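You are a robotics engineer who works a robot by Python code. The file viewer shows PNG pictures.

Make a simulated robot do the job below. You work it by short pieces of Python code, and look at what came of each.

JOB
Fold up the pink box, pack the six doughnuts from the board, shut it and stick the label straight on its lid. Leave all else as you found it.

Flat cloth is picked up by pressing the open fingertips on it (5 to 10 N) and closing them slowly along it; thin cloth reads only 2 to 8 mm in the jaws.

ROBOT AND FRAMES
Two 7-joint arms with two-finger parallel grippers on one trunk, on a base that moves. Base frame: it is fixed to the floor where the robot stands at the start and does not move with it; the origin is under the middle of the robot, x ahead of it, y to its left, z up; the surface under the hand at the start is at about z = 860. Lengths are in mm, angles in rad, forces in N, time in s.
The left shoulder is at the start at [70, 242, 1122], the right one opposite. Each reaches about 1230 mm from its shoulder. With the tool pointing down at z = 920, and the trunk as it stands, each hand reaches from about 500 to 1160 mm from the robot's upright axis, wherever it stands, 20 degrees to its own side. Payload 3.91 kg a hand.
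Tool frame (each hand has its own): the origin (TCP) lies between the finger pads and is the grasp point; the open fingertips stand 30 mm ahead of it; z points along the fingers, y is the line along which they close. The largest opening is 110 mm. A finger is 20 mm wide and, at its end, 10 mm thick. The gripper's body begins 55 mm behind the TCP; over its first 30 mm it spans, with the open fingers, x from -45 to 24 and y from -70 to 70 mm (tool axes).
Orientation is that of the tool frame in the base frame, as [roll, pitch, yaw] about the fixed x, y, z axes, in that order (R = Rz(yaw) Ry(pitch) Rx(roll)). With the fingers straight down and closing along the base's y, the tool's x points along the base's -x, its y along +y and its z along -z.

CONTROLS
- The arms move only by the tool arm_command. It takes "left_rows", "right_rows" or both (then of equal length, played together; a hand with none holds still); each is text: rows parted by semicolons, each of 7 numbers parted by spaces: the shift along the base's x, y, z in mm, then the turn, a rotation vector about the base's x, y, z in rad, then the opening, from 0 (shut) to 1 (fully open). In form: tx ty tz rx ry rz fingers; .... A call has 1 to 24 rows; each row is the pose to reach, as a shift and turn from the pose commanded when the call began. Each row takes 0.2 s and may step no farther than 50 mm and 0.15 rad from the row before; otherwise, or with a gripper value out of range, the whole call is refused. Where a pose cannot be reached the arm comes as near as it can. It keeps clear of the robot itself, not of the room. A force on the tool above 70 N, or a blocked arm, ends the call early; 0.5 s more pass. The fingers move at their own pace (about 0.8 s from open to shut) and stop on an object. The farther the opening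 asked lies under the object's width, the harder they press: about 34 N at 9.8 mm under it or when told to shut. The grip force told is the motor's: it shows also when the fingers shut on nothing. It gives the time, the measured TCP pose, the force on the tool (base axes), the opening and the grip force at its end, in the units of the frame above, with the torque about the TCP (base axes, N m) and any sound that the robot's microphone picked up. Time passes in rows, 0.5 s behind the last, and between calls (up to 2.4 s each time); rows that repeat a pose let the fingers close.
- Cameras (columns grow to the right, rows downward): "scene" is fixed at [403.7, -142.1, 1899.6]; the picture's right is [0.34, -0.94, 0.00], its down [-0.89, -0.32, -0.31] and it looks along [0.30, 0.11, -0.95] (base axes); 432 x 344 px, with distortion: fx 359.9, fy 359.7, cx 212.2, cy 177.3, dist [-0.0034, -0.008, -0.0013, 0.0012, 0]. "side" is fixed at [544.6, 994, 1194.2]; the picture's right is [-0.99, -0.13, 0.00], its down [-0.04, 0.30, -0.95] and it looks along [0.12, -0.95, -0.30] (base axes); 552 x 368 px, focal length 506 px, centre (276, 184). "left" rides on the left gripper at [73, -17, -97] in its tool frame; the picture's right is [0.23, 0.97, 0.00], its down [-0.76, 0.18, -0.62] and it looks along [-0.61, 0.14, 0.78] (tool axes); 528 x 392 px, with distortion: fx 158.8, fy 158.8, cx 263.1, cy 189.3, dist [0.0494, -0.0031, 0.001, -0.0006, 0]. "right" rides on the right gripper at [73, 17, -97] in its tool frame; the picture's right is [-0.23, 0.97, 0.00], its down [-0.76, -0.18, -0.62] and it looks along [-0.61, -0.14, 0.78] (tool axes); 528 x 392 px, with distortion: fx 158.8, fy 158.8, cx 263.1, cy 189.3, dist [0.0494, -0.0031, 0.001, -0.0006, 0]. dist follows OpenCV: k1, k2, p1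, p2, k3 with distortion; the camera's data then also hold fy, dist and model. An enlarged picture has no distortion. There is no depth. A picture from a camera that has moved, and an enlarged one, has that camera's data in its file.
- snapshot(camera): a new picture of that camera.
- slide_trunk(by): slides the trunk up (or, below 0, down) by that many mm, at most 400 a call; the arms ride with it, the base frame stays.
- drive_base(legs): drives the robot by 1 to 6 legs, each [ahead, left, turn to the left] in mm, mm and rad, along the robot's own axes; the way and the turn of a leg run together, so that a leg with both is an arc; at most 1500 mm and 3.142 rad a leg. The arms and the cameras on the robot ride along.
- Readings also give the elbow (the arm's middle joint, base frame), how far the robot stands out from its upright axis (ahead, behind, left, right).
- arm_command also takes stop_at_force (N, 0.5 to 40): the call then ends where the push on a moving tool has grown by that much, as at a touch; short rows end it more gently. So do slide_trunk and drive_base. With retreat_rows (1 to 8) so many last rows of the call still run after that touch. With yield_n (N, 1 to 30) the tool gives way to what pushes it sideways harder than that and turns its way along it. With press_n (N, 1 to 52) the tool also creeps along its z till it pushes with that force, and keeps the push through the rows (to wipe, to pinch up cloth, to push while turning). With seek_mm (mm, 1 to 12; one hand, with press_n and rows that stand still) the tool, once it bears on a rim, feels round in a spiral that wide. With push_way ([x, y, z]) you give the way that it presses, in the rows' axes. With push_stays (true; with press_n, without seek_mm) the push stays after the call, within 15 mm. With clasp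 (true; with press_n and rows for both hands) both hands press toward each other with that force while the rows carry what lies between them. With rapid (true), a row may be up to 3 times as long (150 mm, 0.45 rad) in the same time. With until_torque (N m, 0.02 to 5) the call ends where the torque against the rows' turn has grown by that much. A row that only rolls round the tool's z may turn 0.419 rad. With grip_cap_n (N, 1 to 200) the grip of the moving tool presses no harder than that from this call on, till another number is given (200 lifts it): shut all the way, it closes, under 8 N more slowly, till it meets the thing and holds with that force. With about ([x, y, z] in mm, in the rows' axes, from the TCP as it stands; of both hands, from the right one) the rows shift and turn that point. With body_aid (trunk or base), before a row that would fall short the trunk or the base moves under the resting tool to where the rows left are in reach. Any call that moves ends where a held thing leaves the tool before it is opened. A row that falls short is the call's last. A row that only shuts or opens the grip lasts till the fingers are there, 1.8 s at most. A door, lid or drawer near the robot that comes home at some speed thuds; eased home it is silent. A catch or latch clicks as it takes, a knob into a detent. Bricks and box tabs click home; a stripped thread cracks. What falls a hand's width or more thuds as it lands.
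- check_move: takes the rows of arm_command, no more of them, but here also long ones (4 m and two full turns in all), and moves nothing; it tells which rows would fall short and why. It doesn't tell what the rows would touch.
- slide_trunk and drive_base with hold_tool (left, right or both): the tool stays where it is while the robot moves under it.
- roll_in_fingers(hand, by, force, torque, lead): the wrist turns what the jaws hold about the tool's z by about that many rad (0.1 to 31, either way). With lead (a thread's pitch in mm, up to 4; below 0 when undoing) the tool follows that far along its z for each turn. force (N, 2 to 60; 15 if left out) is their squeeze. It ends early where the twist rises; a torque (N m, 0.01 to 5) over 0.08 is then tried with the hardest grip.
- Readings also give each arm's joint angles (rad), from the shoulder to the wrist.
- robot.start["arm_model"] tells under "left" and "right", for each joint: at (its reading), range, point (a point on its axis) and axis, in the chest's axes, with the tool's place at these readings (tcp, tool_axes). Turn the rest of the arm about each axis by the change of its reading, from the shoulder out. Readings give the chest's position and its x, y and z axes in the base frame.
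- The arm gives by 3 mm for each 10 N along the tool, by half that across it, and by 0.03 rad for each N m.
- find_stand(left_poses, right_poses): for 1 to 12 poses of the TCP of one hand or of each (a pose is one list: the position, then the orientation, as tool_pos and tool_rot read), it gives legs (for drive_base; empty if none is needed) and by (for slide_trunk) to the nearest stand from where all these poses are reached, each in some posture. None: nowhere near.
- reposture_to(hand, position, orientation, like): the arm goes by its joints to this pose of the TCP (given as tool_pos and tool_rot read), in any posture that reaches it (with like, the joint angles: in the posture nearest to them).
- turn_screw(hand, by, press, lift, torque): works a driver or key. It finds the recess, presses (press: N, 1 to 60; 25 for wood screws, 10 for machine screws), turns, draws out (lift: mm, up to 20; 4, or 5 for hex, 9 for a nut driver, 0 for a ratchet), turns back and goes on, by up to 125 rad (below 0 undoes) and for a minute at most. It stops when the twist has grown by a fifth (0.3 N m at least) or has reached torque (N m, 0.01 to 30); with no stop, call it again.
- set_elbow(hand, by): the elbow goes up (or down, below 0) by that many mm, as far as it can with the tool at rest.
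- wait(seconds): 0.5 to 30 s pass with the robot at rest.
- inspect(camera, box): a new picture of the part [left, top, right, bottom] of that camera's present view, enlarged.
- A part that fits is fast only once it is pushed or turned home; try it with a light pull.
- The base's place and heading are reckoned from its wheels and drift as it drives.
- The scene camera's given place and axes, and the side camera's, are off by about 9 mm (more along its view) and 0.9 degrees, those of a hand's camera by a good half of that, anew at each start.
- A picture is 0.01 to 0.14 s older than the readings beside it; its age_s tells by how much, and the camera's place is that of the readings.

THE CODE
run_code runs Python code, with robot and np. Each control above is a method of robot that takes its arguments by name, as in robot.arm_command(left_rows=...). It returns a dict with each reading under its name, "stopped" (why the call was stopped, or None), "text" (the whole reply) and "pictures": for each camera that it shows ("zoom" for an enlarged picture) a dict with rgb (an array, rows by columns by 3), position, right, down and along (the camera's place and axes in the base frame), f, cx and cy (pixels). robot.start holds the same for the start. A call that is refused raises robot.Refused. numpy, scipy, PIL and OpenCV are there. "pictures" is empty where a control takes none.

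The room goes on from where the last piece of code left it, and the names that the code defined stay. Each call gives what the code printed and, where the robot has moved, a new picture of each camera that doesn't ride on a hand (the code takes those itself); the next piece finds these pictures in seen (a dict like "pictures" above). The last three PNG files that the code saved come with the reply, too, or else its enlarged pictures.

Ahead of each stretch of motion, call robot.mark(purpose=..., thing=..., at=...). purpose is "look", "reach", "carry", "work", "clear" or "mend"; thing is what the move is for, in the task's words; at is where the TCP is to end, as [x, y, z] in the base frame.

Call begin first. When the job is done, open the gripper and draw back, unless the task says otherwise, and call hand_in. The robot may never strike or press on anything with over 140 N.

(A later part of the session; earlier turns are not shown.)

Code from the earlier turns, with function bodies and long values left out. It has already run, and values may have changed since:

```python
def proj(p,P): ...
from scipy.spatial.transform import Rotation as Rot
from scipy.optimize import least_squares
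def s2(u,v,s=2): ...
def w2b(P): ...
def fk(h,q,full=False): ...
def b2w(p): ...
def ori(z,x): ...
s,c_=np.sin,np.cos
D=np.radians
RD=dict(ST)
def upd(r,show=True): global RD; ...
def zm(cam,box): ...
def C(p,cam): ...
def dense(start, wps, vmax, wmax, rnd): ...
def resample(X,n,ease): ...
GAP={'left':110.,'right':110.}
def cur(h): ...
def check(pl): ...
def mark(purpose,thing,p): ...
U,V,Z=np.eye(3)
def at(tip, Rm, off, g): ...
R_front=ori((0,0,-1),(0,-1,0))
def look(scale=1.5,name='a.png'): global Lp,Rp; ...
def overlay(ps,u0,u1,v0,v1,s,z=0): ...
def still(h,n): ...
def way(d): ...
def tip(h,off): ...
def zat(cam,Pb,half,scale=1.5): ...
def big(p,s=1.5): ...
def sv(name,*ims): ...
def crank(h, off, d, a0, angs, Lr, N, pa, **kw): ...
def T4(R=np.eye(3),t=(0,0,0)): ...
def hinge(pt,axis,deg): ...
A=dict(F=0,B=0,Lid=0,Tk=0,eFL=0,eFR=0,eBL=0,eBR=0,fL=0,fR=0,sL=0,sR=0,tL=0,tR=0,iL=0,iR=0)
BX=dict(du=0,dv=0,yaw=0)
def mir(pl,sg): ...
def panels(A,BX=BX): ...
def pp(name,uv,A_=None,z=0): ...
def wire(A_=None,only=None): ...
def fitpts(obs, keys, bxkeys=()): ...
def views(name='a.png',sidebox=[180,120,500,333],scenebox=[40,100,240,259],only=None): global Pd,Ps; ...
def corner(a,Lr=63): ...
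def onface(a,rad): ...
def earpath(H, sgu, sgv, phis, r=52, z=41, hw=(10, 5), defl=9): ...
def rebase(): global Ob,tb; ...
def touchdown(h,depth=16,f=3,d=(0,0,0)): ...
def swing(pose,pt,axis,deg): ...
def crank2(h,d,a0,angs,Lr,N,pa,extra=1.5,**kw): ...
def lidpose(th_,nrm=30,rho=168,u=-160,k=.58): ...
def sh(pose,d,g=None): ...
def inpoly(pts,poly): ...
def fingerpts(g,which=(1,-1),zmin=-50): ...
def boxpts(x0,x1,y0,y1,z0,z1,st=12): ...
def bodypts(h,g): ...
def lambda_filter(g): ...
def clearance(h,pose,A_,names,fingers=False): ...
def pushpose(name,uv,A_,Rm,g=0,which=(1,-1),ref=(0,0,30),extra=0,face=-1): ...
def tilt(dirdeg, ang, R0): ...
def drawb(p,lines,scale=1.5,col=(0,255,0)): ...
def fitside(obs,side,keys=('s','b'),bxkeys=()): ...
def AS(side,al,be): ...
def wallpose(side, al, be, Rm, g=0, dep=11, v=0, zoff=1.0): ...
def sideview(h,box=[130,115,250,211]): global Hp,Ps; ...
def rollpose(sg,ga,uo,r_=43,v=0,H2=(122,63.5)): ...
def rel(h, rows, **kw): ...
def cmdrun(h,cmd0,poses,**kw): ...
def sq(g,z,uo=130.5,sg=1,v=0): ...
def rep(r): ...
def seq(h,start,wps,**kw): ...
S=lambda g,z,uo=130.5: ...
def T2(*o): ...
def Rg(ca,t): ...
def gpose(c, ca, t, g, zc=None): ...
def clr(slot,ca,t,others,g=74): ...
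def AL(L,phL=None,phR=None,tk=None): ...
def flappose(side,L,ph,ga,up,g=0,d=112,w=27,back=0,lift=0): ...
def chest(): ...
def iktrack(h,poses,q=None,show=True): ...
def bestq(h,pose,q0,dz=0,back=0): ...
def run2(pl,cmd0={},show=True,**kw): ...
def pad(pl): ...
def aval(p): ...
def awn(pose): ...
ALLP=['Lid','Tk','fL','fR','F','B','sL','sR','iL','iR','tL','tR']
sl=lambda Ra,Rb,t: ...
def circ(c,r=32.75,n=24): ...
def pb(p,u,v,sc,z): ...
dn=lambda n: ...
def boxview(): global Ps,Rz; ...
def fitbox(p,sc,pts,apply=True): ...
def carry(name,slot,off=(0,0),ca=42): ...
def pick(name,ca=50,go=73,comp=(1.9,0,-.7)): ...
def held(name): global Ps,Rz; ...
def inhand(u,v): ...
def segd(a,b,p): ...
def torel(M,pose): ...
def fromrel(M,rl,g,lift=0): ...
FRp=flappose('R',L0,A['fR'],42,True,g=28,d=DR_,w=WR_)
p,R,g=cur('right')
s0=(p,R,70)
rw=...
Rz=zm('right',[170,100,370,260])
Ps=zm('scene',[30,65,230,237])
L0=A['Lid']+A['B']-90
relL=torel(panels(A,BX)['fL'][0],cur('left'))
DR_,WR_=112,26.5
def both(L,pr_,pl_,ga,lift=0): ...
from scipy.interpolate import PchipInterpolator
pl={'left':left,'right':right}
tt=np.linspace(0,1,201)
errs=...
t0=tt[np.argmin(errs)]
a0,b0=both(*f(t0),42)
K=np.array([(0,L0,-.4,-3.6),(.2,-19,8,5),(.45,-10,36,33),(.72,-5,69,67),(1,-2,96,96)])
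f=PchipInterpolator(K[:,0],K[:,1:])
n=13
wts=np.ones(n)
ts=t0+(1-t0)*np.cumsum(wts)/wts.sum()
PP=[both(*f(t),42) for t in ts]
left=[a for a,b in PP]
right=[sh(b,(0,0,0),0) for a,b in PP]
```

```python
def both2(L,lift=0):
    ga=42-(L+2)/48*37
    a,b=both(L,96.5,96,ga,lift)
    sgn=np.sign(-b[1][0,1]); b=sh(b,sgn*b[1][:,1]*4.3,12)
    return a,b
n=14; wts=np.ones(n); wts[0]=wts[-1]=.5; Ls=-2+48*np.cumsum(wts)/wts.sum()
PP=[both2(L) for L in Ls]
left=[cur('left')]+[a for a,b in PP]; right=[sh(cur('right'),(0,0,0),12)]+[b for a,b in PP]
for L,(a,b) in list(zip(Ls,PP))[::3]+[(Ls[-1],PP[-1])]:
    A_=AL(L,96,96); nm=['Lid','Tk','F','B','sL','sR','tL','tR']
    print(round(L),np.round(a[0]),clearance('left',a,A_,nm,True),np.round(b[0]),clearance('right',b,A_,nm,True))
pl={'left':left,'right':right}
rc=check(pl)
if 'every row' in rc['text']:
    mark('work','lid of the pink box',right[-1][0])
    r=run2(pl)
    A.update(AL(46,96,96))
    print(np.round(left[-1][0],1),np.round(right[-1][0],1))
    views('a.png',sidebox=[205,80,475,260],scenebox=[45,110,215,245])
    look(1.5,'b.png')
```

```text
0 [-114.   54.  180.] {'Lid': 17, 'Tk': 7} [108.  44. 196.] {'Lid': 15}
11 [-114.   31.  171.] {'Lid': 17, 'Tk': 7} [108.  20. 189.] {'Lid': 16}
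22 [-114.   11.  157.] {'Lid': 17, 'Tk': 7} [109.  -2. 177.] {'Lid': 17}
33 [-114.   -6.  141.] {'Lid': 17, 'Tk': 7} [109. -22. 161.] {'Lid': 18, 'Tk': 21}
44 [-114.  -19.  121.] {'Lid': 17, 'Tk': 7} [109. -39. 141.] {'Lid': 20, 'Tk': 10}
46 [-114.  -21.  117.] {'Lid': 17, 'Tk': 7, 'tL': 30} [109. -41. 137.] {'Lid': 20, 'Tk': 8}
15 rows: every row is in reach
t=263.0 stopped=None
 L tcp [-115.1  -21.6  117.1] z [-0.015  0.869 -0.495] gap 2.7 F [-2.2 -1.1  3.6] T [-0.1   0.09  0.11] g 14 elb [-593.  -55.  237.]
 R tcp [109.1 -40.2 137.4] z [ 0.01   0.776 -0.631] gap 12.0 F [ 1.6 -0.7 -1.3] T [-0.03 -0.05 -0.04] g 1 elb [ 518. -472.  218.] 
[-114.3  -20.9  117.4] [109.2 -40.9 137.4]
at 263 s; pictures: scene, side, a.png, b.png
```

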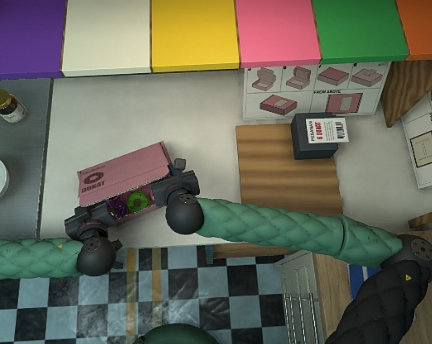

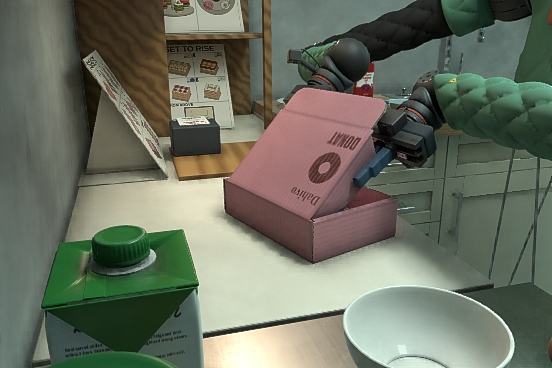

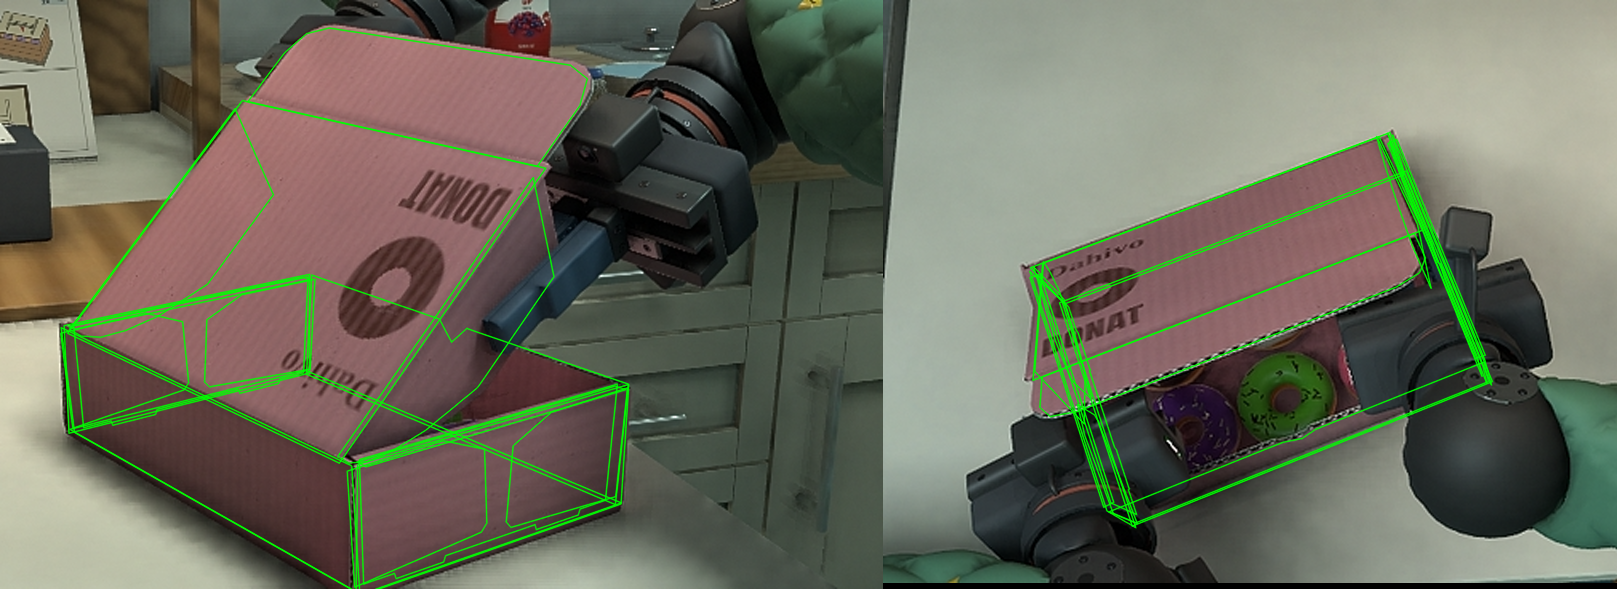

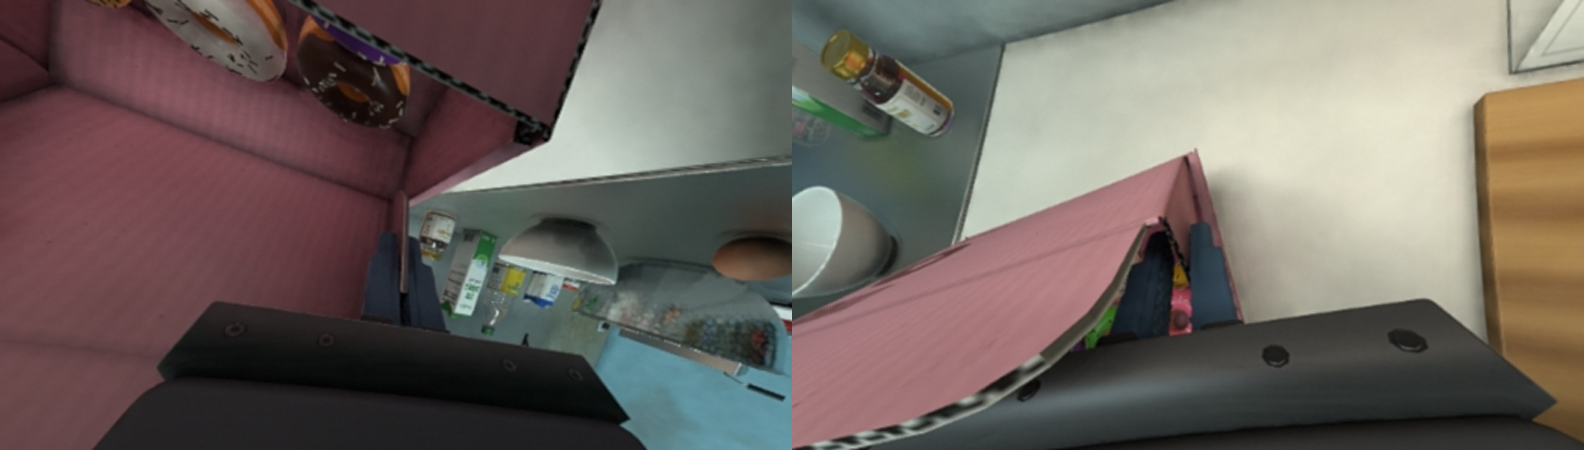

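```python
Pd=zm('side',[215,80,415,213]); Ps=zm('scene',[65,125,205,236])
sv('a.png',big(Pd,1.6),big(Ps,2.0))
def tuckpose(L,psi,g,de=0,u=100.5,r=38,out=0,lift=0,flip=False):
    M=panels(AL(L,tk=psi),BX)['Tk'][0]; P=(M@np.array([u,312+r,-1.5,1]))[:3]+[0,0,lift]
    z=-(c_(D(de))*M[:3,0]+s(D(de))*M[:3,1]); x=-M[:3,1]*(-1 if flip else 1)
    return at(P-out*z,ori(z,x),(0,0,30),g)
def swivel(elb,wr,h='right'):
    c,Rc=chest(); S=w2b(c+Rc@fk(h,np.zeros(7),True)[2][1]); a=(wr-S)/np.linalg.norm(wr-S); e=elb-S; e=e-a*(e@a); dn_=-Z+a*a[2]; dn_/=np.linalg.norm(dn_)
    return np.degrees(np.arccos(e@dn_/np.linalg.norm(e))),S
for elb,wr in [((518,-472,218),(107,-188,257)),((489,-383,265),(100,-76,343)),((397,-272,273),(289,229,300)),((456,-365,210),(71,-37,226)),((546,-468,271),(385,12,232)),((591,-751,396),(489,-280,230)),((353,-241,203),(-68,38,225))]:
    print(np.round(swivel(np.array(elb,float),np.array(wr,float))[0]),end=' ')
print(swivel(np.array(elb,float),np.array(wr,float))[1])
for flip,de in((False,0),(False,-10),(True,0)):
    print(flip,de); p0_=cur('right'); T0=tuckpose(46,0,24,de,out=40,flip=flip)
    mid=[(p0_[0]*(1-t)+T0[0]*t,sl(p0_[1],T0[1],t),24) for t in(.25,.5,.75,1)]
    print('turn',np.degrees(np.linalg.norm(Rot.from_matrix(T0[1]@p0_[1].T).as_rotvec())))
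    iktrack('right',mid+[tuckpose(L,ps_,0,de,flip=flip) for L,ps_ in((46,0),(50,35),(56,70),(63,98),(72,98))])
```

```text
76.0 75.0 71.0 75.0 83.0 102.0 74.0 [  49.256 -657.778  406.978]
False 0
turn 119.32647456877835
[ 1.05  1.01 -1.2   2.2  -2.09  1.01  1.2 ] err 0 0.00 marg 0.31 elb [ 546. -497.  260.] wrist [ 187. -150.  299.] a 545
[ 1.04  1.05 -1.14  2.06 -1.41  0.92  0.97] err 0 0.00 marg 0.46 elb [ 554. -516.  268.] wrist [ 266. -108.  299.] a 612
[ 0.95  1.04 -1.07  1.91 -0.83  1.01  0.79] err 0 0.00 marg 0.61 elb [ 548. -522.  244.] wrist [328. -73. 262.] a 666
[ 0.85  1.   -1.    1.79 -0.38  1.14  0.78] err 0 0.00 marg 0.72 elb [ 536. -525.  209.] wrist [360. -57. 202.] a 693
[ 0.86  0.97 -1.03  1.84 -0.4   1.07  0.8 ] err 0 0.00 marg 0.68 elb [ 530. -511.  202.] wrist [320. -57. 202.] a 679
[ 0.71  0.95 -0.9   1.85 -0.49  1.1   0.14] err 0 0.00 marg 0.66 elb [ 518. -535.  163.] wrist [320. -75. 171.] a 662
[ 0.59  0.9  -0.79  1.82 -0.58  1.15 -0.56] err 0 0.00 marg 0.69 elb [ 496. -547.  121.] wrist [320. -78. 131.] a 659
[ 0.53  0.84 -0.73  1.77 -0.64  1.2  -1.17] err 0 0.00 marg 0.74 elb [ 475. -546.   91.] wrist [320. -70. 100.] a 666
[ 0.52  0.84 -0.76  1.75 -0.64  1.2  -1.38] err 0 0.00 marg 0.76 elb [ 475. -550.   89.] wrist [320. -74.  75.] a 662
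False -10
turn 125.84598589108872
[ 1.06  1.01 -1.21  2.18 -2.03  0.99  1.14] err 0 0.00 marg 0.33 elb [ 546. -495.  263.] wrist [ 193. -142.  298.] a 554
[ 1.05  1.03 -1.16  2.01 -1.29  0.96  0.83] err 0 0.00 marg 0.51 elb [ 550. -507.  265.] wrist [275. -89. 291.] a 632
[ 0.97  1.   -1.1   1.83 -0.71  1.12  0.67] err 0 0.00 marg 0.69 elb [ 540. -502.  237.] wrist [334. -46. 242.] a 694
[ 0.88  0.94 -1.07  1.7  -0.26  1.29  0.69] err 0 0.00 marg 0.71 elb [ 523. -495.  200.] wrist [357. -24. 171.] a 722
[ 0.89  0.93 -1.09  1.76 -0.27  1.22  0.7 ] err 0 0.00 marg 0.76 elb [ 519. -486.  197.] wrist [317. -29. 176.] a 703
[ 0.83  0.92 -1.03  1.77 -0.42  1.27  0.08] err 0 0.00 marg 0.74 elb [ 515. -496.  181.] wrist [317. -37. 167.] a 696
[ 0.77  0.92 -0.98  1.78 -0.57  1.25 -0.58] err 0 0.00 marg 0.73 elb [ 512. -508.  167.] wrist [317. -47. 154.] a 686
[ 0.71  0.91 -0.93  1.79 -0.68  1.18 -1.16] err 0 0.00 marg 0.73 elb [ 506. -521.  149.] wrist [317. -57. 136.] a 677
[ 0.68  0.92 -0.94  1.78 -0.69  1.15 -1.34] err 0 0.00 marg 0.73 elb [ 506. -530.  143.] wrist [317. -67. 112.] a 667
True 0
turn 121.34678988463283
[ 0.23  0.6  -0.33  2.28 -2.51  0.99  0.12] err 0 0.00 marg 0.23 elb [ 366. -600.  -29.] wrist [ 186. -209.  226.] a 489
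[ 0.36  0.94 -0.54  2.16 -1.69  0.43 -0.65] err 0 0.00 marg 0.35 elb [ 496. -621.  102.] wrist [ 265. -188.  199.] a 537
[ 0.45  0.94 -0.58  1.98 -0.77  0.74 -1.77] err 0 0.00 marg 0.53 elb [ 502. -595.  115.] wrist [ 328. -132.  189.] a 611
[ 0.5   0.75 -0.44  1.79 -0.75  1.34 -2.04] err 0 0.00 marg 0.67 elb [ 449. -529.   64.] wrist [360. -57. 202.] a 693
[ 0.49  0.69 -0.44  1.84 -0.82  1.3  -1.99] err 0 0.00 marg 0.68 elb [ 428. -519.   45.] wrist [320. -57. 202.] a 679
[ 0.33  0.43 -0.14  1.85 -1.06  1.55 -2.54] err 0 0.00 marg 0.45 elb [ 311. -524.  -49.] wrist [320. -75. 171.] a 662
[ 0.3   0.03  0.2   1.82 -1.35  1.97 -3.  ] err 0 0.16 marg 0.00 elb [ 119. -475.  -98.] wrist [320. -78. 131.] a 659
[ 0.31 -0.06  0.28  1.76 -1.43  2.01 -3.  ] err 13 0.83 marg 0.00 elb [  75. -458.  -97.] wrist [320. -70. 100.] a 666
[ 0.28 -0.05  0.27  1.74 -1.44  2.01 -3.  ] err 12 1.04 marg 0.00 elb [  77. -474. -102.] wrist [320. -74.  75.] a 662
at 263 s; pictures: a.png
```

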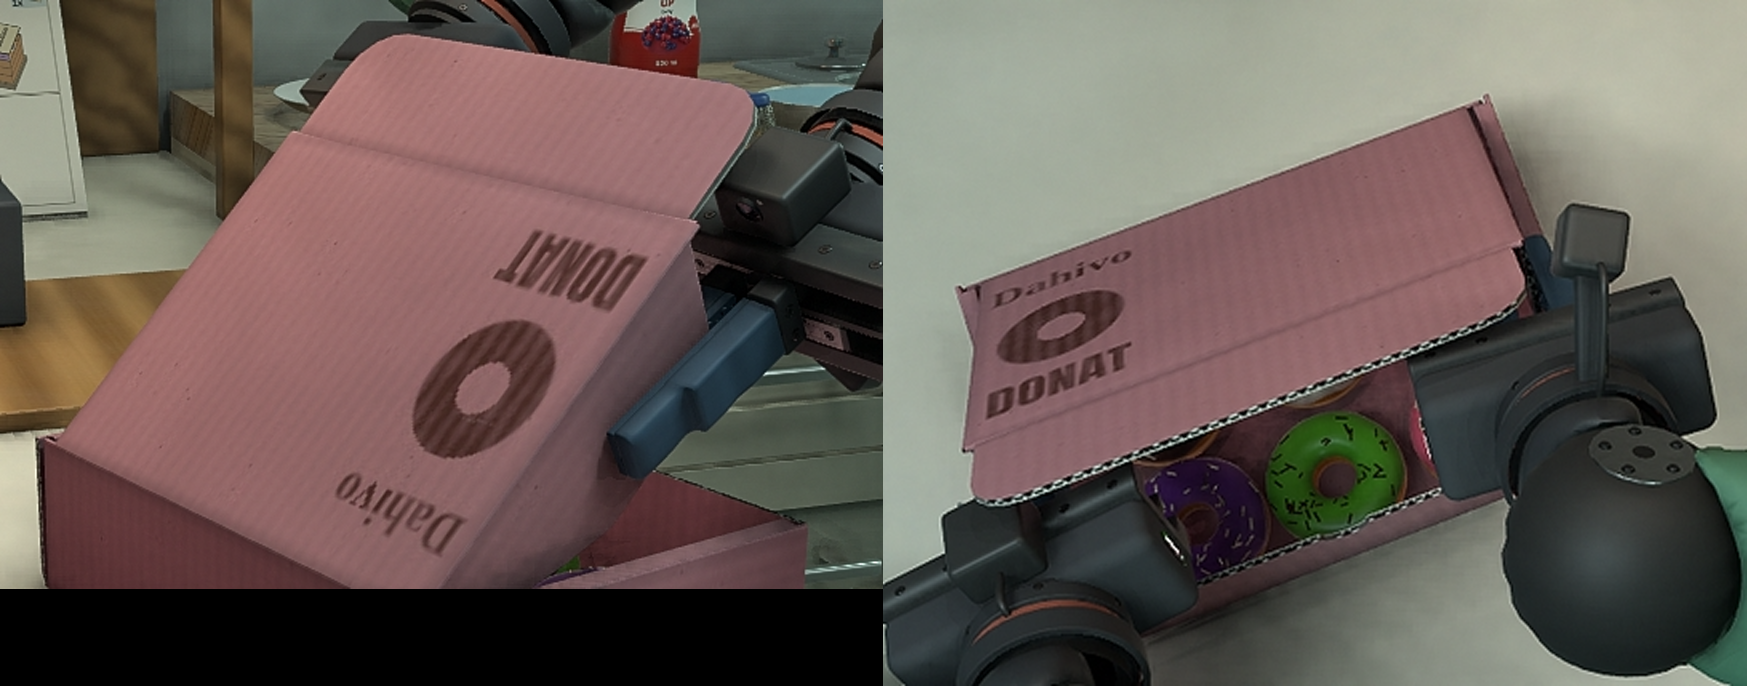

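```python
def fitz(obs,keys,bxkeys=()):
    def rs(x):
        for k,v in zip(keys,x): A[k]=v
        for k,v in zip(bxkeys,x[len(keys):]): BX[k]=v
        return np.concatenate([proj(p,b2w(pp(n,uv,z=z)))[0]-s2(*px,sc_) for p,px,sc_,n,uv,z in obs])
    so=least_squares(rs,[A[k] for k in keys]+[BX[k] for k in bxkeys],x_scale=1.0,diff_step=1e-4)
    print({k:round(float(A[k]),1) for k in keys},{k:round(float(v),2) for k,v in BX.items()},np.round(rs(so.x),1))
BX.update(du=.01,dv=.01,yaw=.01)
obs=[(Pd,(289,131),1.6,'Lid',(117.6,312),-3),(Pd,(696,221),1.6,'Lid',(-117.6,312),-3),(Pd,(37,438),1.6,'B',(125.5,147),-3),(Pd,(57,436),1.6,'Lid',(117.6,147),-3),(Pd,(806,524),1.6,'sL',(-191.3,-85.5),-3)]
obs+=[(Ps,(x-883,y),2.0,n,uv,z) for x,y,n,uv,z in [(963,451,'Lid',(-117.6,312),-3),(1523,240,'Lid',(117.6,312),-3),(981,287,'Lid',(-117.6,147),-3),(1470,107,'Lid',(117.6,147),-3),(957,288,'sL',(-191.3,85.5),-3),(1490,95,'sR',(191.3,85.5),-3)]]
fitz(obs,['B','Lid'],['du','dv','yaw'])
print('L',A['Lid']+A['B']-90,'L in flap',np.round(torel(panels(A,BX)['fL'][0],cur('left'))[0],1))
Rz=zm('right',[100,60,360,260]); sv('a.png',drawb(Rz,wire(only=['Tk','Lid','fR','sR']),1.6))
```

```text
{'B': 91.5, 'Lid': 44.3} {'du': -1.67, 'dv': 3.57, 'yaw': -0.65} [ 0.5 -1.2  0.  -0.6  3.6  2.2 -2.3  4.7  0.2  1.2  1.1 -0.2  1.7  0.4  1.3 -2.  -1.3 -0.2  0.3  0.3 -0.1 -0.1]
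L 45.789528088931604 L in flap [-153.9  263.8   -0.8]
at 263 s; pictures: a.png
```

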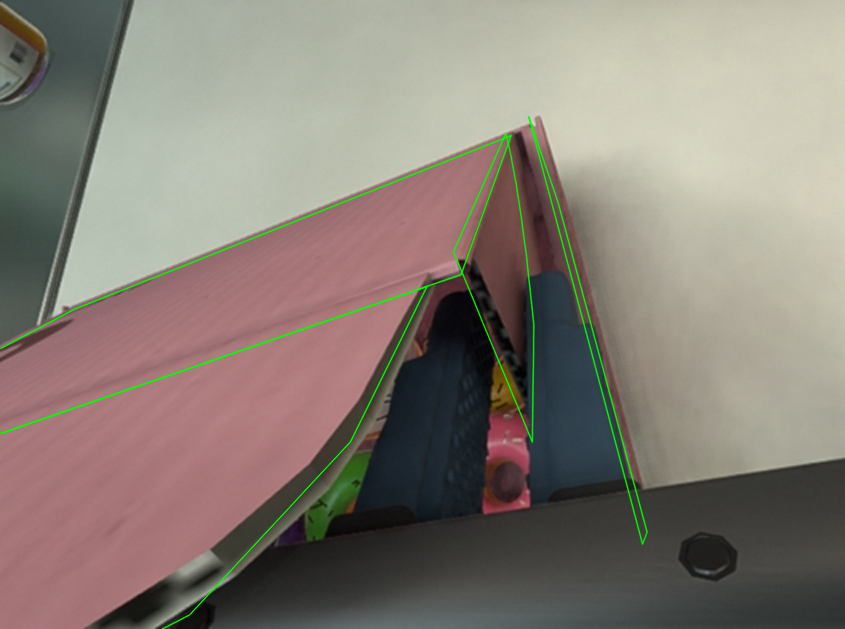

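```python
rebase(); L1=A['Lid']+A['B']-90; A['fR']=90
DE,RT=-8,39.4
p,R,g=cur('right'); T0=tuckpose(L1,0,24,DE,r=RT)
def tp(R_,tipp,g): return at(tipp,R_,(0,0,30),g)
t0=tip('right',(0,0,30)); t1=t0-46*R[:,2]; tT=T0[0]+30*T0[1][:,2]
print(np.round(t0),np.round(t1),np.round(tT))
rw=[tp(R,t1,14),tp(sl(R,T0[1],.12),t1+[52,-6,3],16),tp(sl(R,T0[1],.55),(t1+[52,-6,3])*.45+(tT+[50,0,0])*.55+[8,0,0],22),tp(T0[1],tT-40*T0[1][:,2],24),T0]
right=seq('right',cur('right'),rw,v=24,w=.14,rnd=1.0)
for b in right: print(np.round(b[0]),round(b[2]),clearance('right',b,A,ALLP,True))
rc=check({'right':right})
```

```text
[111. -19. 118.] [111. -55. 147.] [100. -64. 204.]
[111. -51. 145.] 12 {'Lid': 18, 'Tk': 6, 'fR': 0}
[111. -69. 159.] 13 {'Lid': 20, 'Tk': 14, 'fR': 0}
[122. -79. 167.] 14 {'Lid': 21, 'Tk': 21, 'fR': 10}
[144. -80. 170.] 15 {'Lid': 22, 'Tk': 22, 'fR': 15}
[165. -81. 172.] 16 {}
[171. -79. 176.] 17 {}
[174. -77. 180.] 18 {}
[176. -76. 183.] 19 {}
[179. -74. 187.] 19 {}
[182. -72. 191.] 20 {}
[184. -70. 194.] 21 {}
[186. -69. 198.] 22 {}
[185. -67. 198.] 22 {}
[183. -66. 198.] 23 {}
[180. -64. 198.] 23 {}
[178. -62. 198.] 23 {}
[175. -61. 198.] 23 {}
[173. -59. 197.] 24 {}
[170. -58. 197.] 24 {'Tk': 29}
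[156. -59. 199.] 24 {'Lid': 29, 'Tk': 16}
[138. -60. 200.] 24 {'Lid': 29, 'Tk': 10}
[130. -61. 201.] 24 {'Lid': 29, 'Tk': 10}
22 rows: every row is in reach
at 263 s; pictures: scene, side
```

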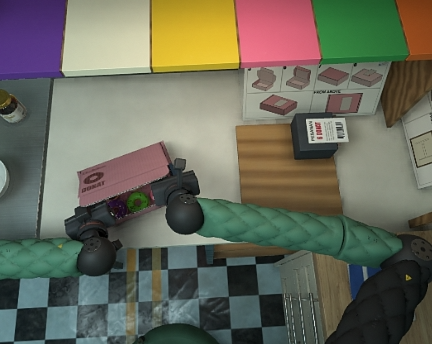

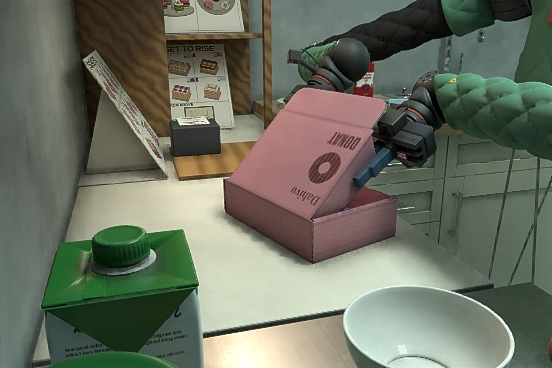

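```python
rw=[tp(R,t0-10*R[:,2]+[4,0,0],15),tp(R,t1+[5,0,0],16)]+rw[1:]
right=seq('right',cur('right'),rw,v=24,w=.14,rnd=1.0)
mark('reach','tuck flap of the lid',T0[0])
r=run2({'right':right})
print('R tip in tuck frame',np.round(torel(panels(A,BX)['Tk'][0],(tip('right',(0,0,30)),cur('right')[1]))[0],1))
Rz=zm('right',[150,90,390,290]); Ps=zm('scene',[65,125,225,252])
sv('a.png',drawb(Rz,wire(only=['Tk','Lid','fR','sR','F']),1.6),drawb(Ps,wire(only=['Tk','Lid','F','sR']),1.9))
```

```text
t=268.5 stopped=None
 L tcp [-112.8  -26.2  116.9] z [-0.021  0.87  -0.492] gap 2.7 F [-0.7 -1.4  3.6] T [ 0.06 -0.03 -0.08] g 14 elb [-591.  -61.  236.]
 R tcp [128.  -61.6 200.1] z [-0.99  -0.098  0.098] gap 23.1 F [ 1.1 -0.3  0.5] T [-0.03 -0.02  0.02] g 0 elb [ 518. -507.  177.] 
R tip in tuck frame [ 98.2 351.   -0.6]
at 269 s; pictures: scene, side, a.png
```

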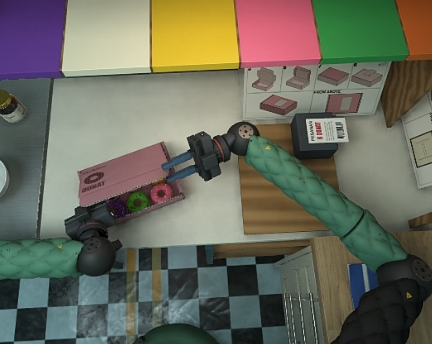

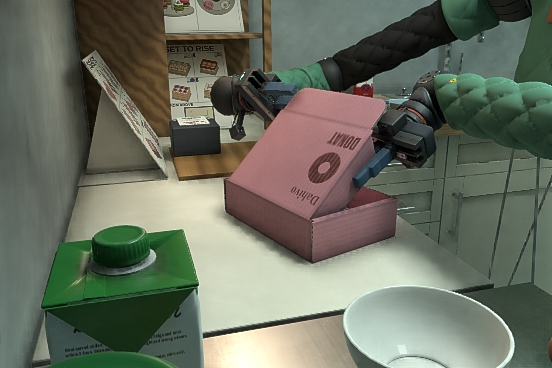

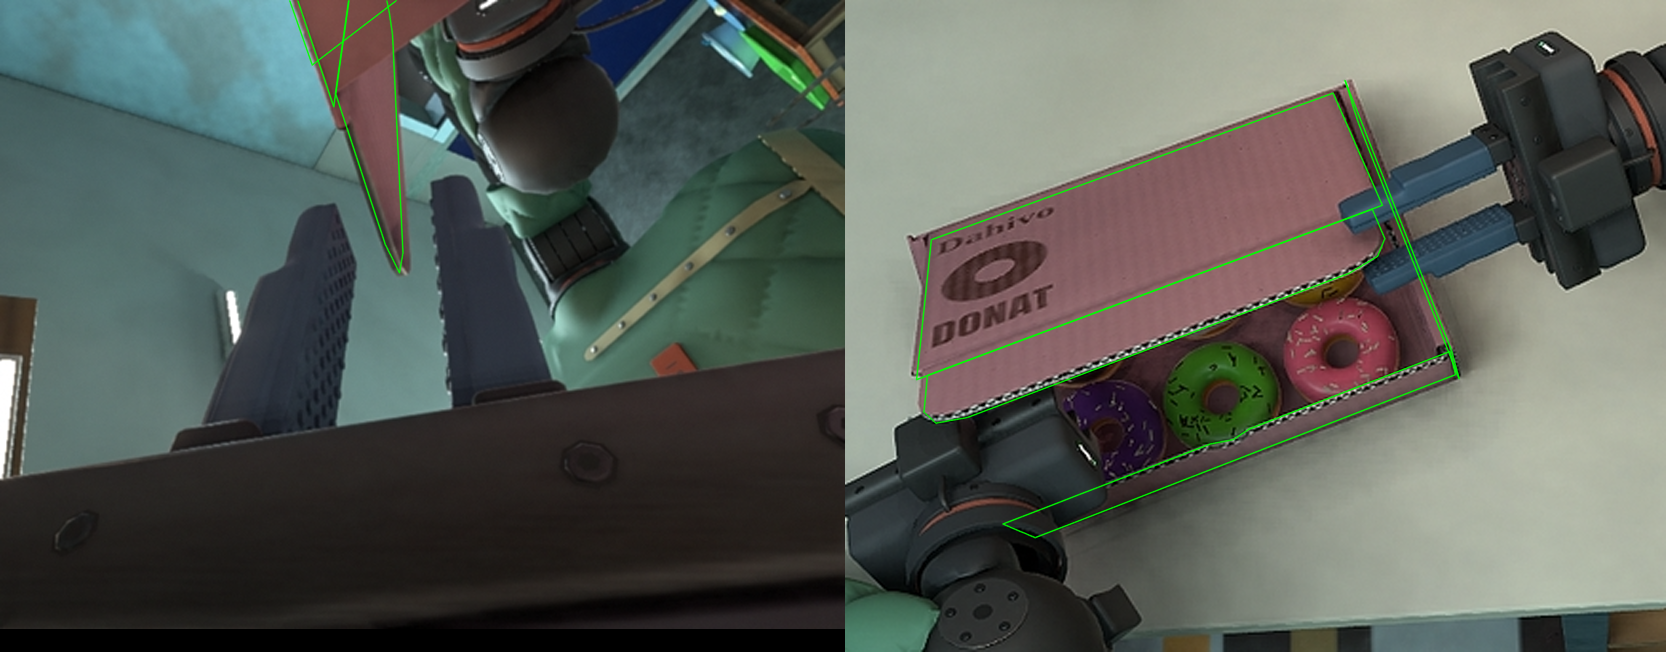

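```python
mark('reach','tuck flap of the lid',T0[0])
r=upd(robot.set_elbow(hand='right',by=80))
print('R tip in tuck frame',np.round(torel(panels(A,BX)['Tk'][0],(tip('right',(0,0,30)),cur('right')[1]))[0],1), RD['right_joint angles'])
# plan the left hand's way off its flap to above the lid
p,R,g=cur('left'); t0=tip('left',(0,0,30)); t1=t0-66*R[:,2]
print(np.round(t0),np.round(t1))
for nm_,Rp_ in (('front',R_front),):
    for lean in(0,20,35):
        Rq=tilt(180,lean,Rp_)
        print(lean); iktrack('left',[tp(Rq,(-40,-35,150),0)])
```

```text
t=269.8 stopped=None
 L tcp [-111.1  -27.1  117.5] z [-0.02   0.869 -0.495] gap 2.7 F [ 0.7 -0.7  3.3] T [ 0.09  0.05 -0.07] g 14 elb [-594.  -62.  235.]
 R tcp [128.2 -61.6 199.6] z [-0.99  -0.098  0.098] gap 23.1 F [-0.2  1.1  0.3] T [-0.02  0.02 -0.02] g 0 elb [ 544. -492.  255.] 
R tip in tuck frame [ 98.5 350.6  -0.2] [1.052, 0.998, -1.314, 1.815, -0.154, 1.131, 0.588]
[-112.   -1.  103.] [-110.  -58.  135.]
0
[ 1.64  0.54 -1.72  1.98  1.58 -1.44  1.68] err 0 0.00 marg 0.53 elb [-536.  -18.  436.] wrist [-40. -35. 370.] a 577
20
[ 1.35  0.69 -1.43  2.08  1.41 -1.3   1.62] err 0 0.00 marg 0.43 elb [-614.  -50.  321.] wrist [-115.  -35.  357.] a 551
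35
[ 1.16  0.76 -1.26  2.13  1.35 -1.13  1.53] err 0 0.00 marg 0.39 elb [-658.  -87.  256.] wrist [-166.  -35.  330.] a 534
at 270 s; pictures: scene, side
```

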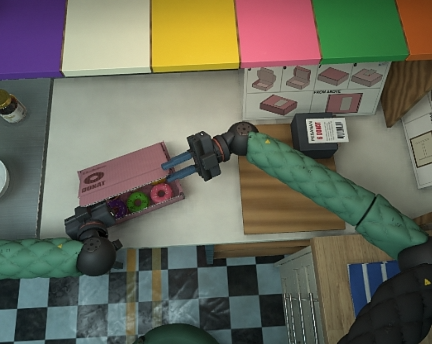

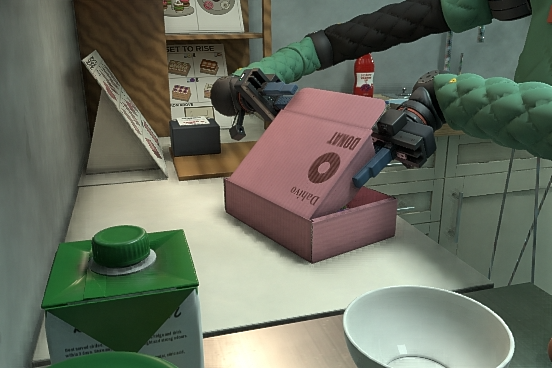

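```python
UT=101.5
T0=tuckpose(L1,0,24,DE,u=UT,r=RT)
pL=cur('left'); p,R,g=pL; t0=tip('left',(0,0,30)); t1=t0-68*R[:,2]
Rq=R_front
l0=(p,R,15)
lw=[tp(R,t0-12*R[:,2]+[-3,0,0],16),tp(R,t1+[-4,0,0],16),tp(sl(R,Rq,.1),t1+[-62,0,4],14),tp(sl(R,Rq,.7),(-172,-48,195),4),tp(Rq,(-105,-35,190),0),tp(Rq,(-15,-38,152),0)]
lseq=seq('left',l0,lw,v=26,w=.14,rnd=1.0)
Kt=np.array([(0,L1,0),(.35,48,35),(.68,54,70),(1,64,99)]); ft=PchipInterpolator(Kt[:,0],Kt[:,1:])
n=17; wts=np.ones(n); wts[0]=wts[-1]=.5; ts=np.cumsum(wts)/wts.sum()
nw=7
st_=[(L1,0)]*nw+[tuple(ft(t)) for t in ts]
right=[tuckpose(L,ps_,0,DE,u=UT,r=RT) for L,ps_ in st_]
left=[l0]+lseq
pl=pad({'left':left,'right':right}); print(len(left),len(right))
for i,(a,b) in enumerate(zip(pl['left'],pl['right'])):
    L,ps_=st_[min(i,len(st_)-1)]; A_=AL(L,88,88,ps_)
    print(i,round(L),round(ps_),np.round(a[0]),clearance('left',a,A_,ALLP,True),'|',np.round(b[0]),clearance('right',b,A_,[k for k in ALLP if k!='Tk'],True))
rc=check(pl)
```

```text
19 24
0 46 0 [-111.  -27.  118.] {'Lid': 15, 'Tk': 7, 'fL': 0, 'tL': 29} | [131. -61. 201.] {'Lid': 27}
1 46 0 [-113.  -37.  123.] {'Lid': 18, 'Tk': 10, 'fL': 0} | [131. -61. 201.] {'Lid': 27}
2 46 0 [-114.  -59.  135.] {'Lid': 25, 'Tk': 20, 'fL': 0} | [131. -61. 201.] {'Lid': 27}
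3 46 0 [-114.  -79.  147.] {'fL': 5} | [131. -61. 201.] {'Lid': 27}
4 46 0 [-131.  -86.  153.] {'fL': 11} | [131. -61. 201.] {'Lid': 27}
5 46 0 [-156.  -85.  156.] {'fL': 22} | [131. -61. 201.] {'Lid': 27}
6 46 0 [-171.  -82.  163.] {} | [131. -61. 201.] {'Lid': 27}
7 46 3 [-172.  -77.  176.] {} | [131. -63. 200.] {'Lid': 27}
8 46 9 [-172.  -71.  190.] {} | [131. -65. 196.] {'Lid': 27}
9 46 15 [-172.  -65.  204.] {} | [131. -68. 192.] {'Lid': 26}
10 47 22 [-172.  -59.  218.] {} | [131. -71. 187.] {'Lid': 26}
11 47 28 [-157.  -52.  223.] {} | [131. -73. 182.] {'Lid': 26}
12 48 34 [-134.  -45.  222.] {'Lid': 19, 'Tk': 19, 'fL': 25} | [131. -75. 177.] {'Lid': 26, 'fR': 28}
13 49 41 [-110.  -37.  220.] {'Lid': 19, 'Tk': 18, 'fL': 24} | [131. -77. 171.] {'Lid': 26, 'fR': 26}
14 50 48 [-87. -36. 212.] {'Lid': 13, 'Tk': 13, 'fL': 27} | [131. -78. 164.] {'Lid': 26, 'fR': 23}
15 51 54 [-64. -36. 203.] {'Lid': 6, 'Tk': 6} | [131. -79. 157.] {'Lid': 26, 'fR': 20}
16 52 61 [-41. -37. 193.] {'Lid': 0, 'Tk': 1} | [131. -80. 149.] {'Lid': 25, 'fR': 16}
17 53 68 [-23. -38. 185.] {'Lid': 0, 'Tk': 2} | [131. -80. 142.] {'Lid': 25, 'fR': 13}
18 55 74 [-15. -38. 182.] {'Lid': 0, 'Tk': 4} | [131. -80. 134.] {'Lid': 25, 'fR': 10}
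19 57 80 [-15. -38. 182.] {'Lid': 2, 'Tk': 6} | [131. -80. 127.] {'Lid': 25, 'fR': 7}
20 59 85 [-15. -38. 182.] {'Lid': 8, 'Tk': 11} | [131. -79. 119.] {'Lid': 25, 'fR': 4}
21 61 91 [-15. -38. 182.] {'Lid': 13, 'Tk': 16} | [131. -78. 111.] {'Lid': 25, 'fR': 2}
22 63 96 [-15. -38. 182.] {'Lid': 20, 'Tk': 22} | [131. -77. 104.] {'F': 29, 'Lid': 23, 'fR': 2, 'sR': 26, 'tR': 25, 'iR': 26}
23 64 99 [-15. -38. 182.] {'Lid': 23, 'Tk': 25} | [131. -76. 100.] {'F': 26, 'Lid': 23, 'fR': 2, 'sR': 23, 'tR': 22, 'iR': 23}
24 rows: every row is in reach
at 270 s; pictures: scene, side
```

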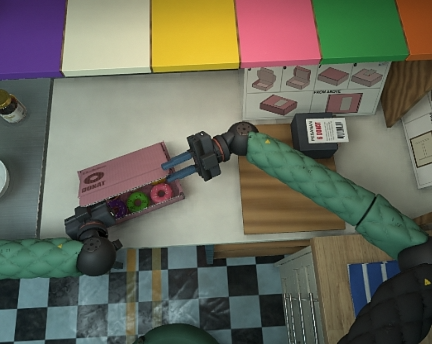

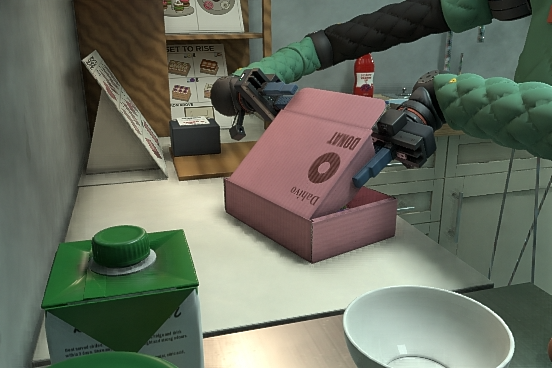

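```python
mark('reach','tuck flap of the lid',T0[0])
r=run2({'right':[sh(T0,(0,0,0),14),sh(T0,(0,0,0),0),sh(T0,(0,0,0),0)]},grip_cap_n=200)
print('R tip in tuck frame',np.round(torel(panels(A,BX)['Tk'][0],(tip('right',(0,0,30)),cur('right')[1]))[0],1))
Rz=zm('right',[190,110,340,240]); Ps=zm('scene',[135,145,205,201])
sv('a.png',drawb(Rz,wire(only=['Tk','Lid','fR']),1.6),drawb(Ps,wire(only=['Tk','Lid']),1.9))
```

```text
t=270.7 stopped=None
 L tcp [-111.2  -27.   117.5] z [-0.02   0.869 -0.495] gap 2.7 F [ 0.1 -0.9  3.1] T [ 0.07  0.07 -0.1 ] g 14 elb [-594.  -63.  240.]
 R tcp [132.3 -61.  201.4] z [-0.99  -0.097  0.1  ] gap 1.7 F [ 1.  -0.1  0.3] T [-0.02  0.01 -0.03] g 34 elb [ 547. -493.  258.] 
R tip in tuck frame [102.5 351.5  -2. ]
at 271 s; pictures: scene, side, a.png
```

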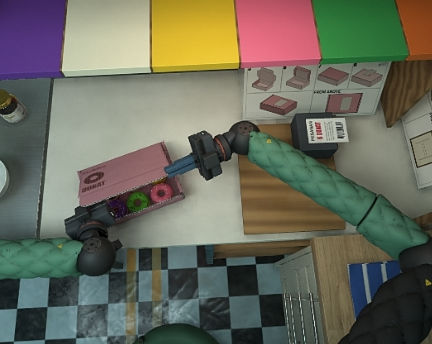

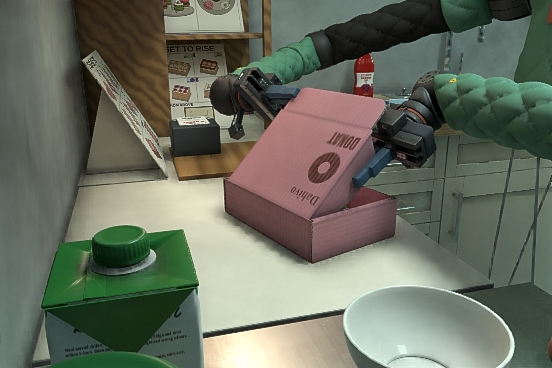

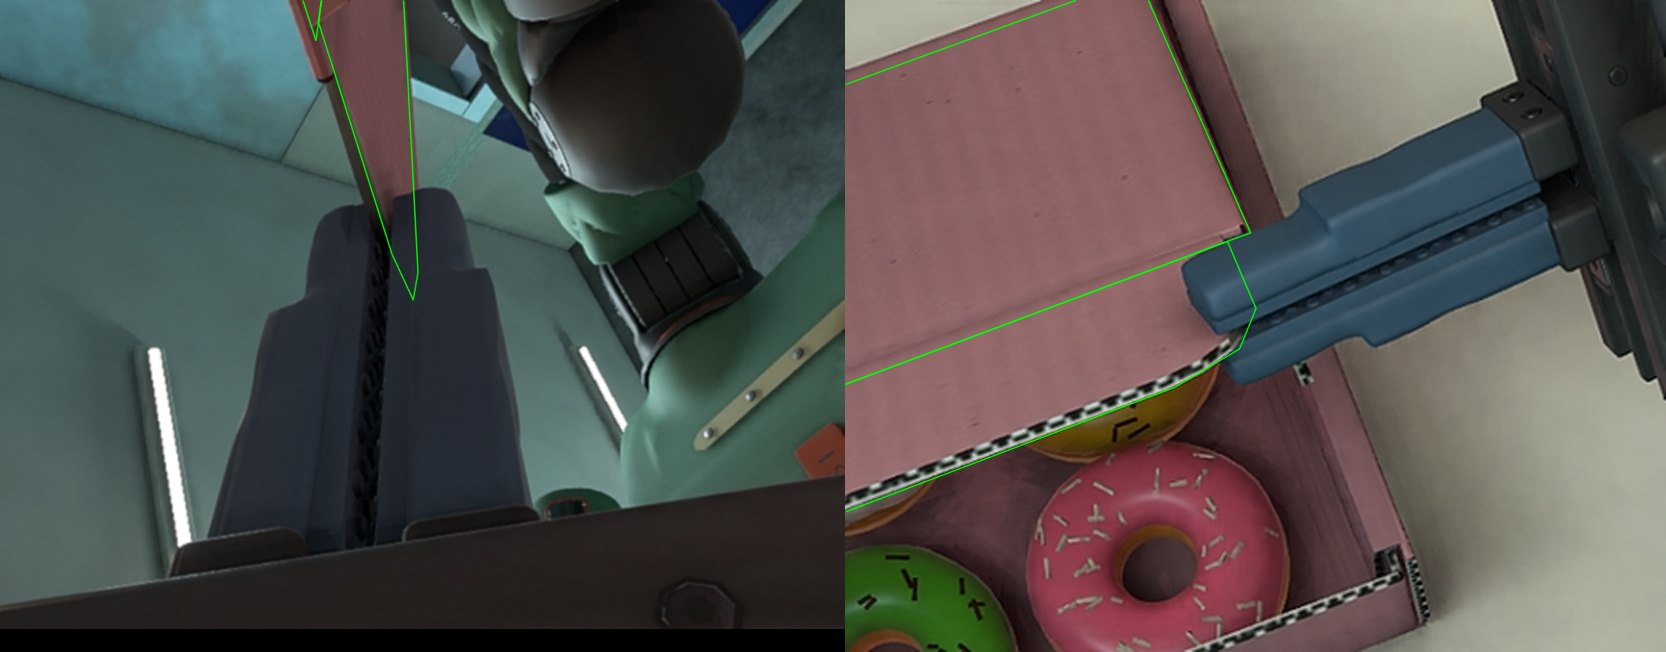

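```python
relT=torel(panels(A,BX)['Tk'][0],cur('right'))
def tk2(L,psi,g=0,lift=0): return fromrel(panels(AL(L,tk=psi),BX)['Tk'][0],relT,g,lift)
first=pl['left'][:7]
rest=resample(dense(first[-1],lw[3:],26,.14,1.5),17,True)
left=first+rest
right=[cur('right')]*7+[tk2(*ft(t)) for t in ts]
print([min(list(clearance('left',a,AL(*[st_[i][0],88,88,st_[i][1]]),['Lid','Tk','fL'],True).values())+[30]) for i,a in enumerate(left)])
mark('work','tuck flap of the lid',right[-1][0])
r=run2({'left':left,'right':right})
A.update(AL(64,88,88,99)); print(np.round(right[-1][0],1))
Rz=zm('right',[130,60,400,290]); Pd=zm('side',[300,120,430,230]); Ps=zm('scene',[65,125,225,252])
sv('a.png',drawb(Rz,wire(only=['Tk','Lid','fR','sR','F']),1.6),drawb(Pd,wire(only=['Tk','Lid','F','sL']),1.6))
sv('b.png',big(Rz,1.6),big(Pd,1.6)); sv('c.png',drawb(Ps,wire(only=['Tk','Lid','F','sR','sL']),1.9))
```

```text
[0, 0, 0, 5, 11, 22, 30, 30, 30, 30, 30, 30, 30, 30, 30, 24, 25, 26, 24, 22, 21, 21, 22, 23]
t=276.2 stopped=None
 L tcp [-15.  -38.3 181.7] z [-0.005  0.004 -1.   ] gap 0.0 F [0.3 0.4 0.2] T [-0.03 -0.01  0.  ] g 18 elb [-513.  -20.  298.]
 R tcp [132.7 -76.4 100. ] z [-0.99  -0.045 -0.137] gap 1.7 F [-1.  -0.   0.8] T [-0.19 -0.03  0.04] g 34 elb [ 520. -536.  160.] 
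[132.3 -76.6 100.1]
at 276 s; pictures: scene, side, a.png, b.png, c.png
```

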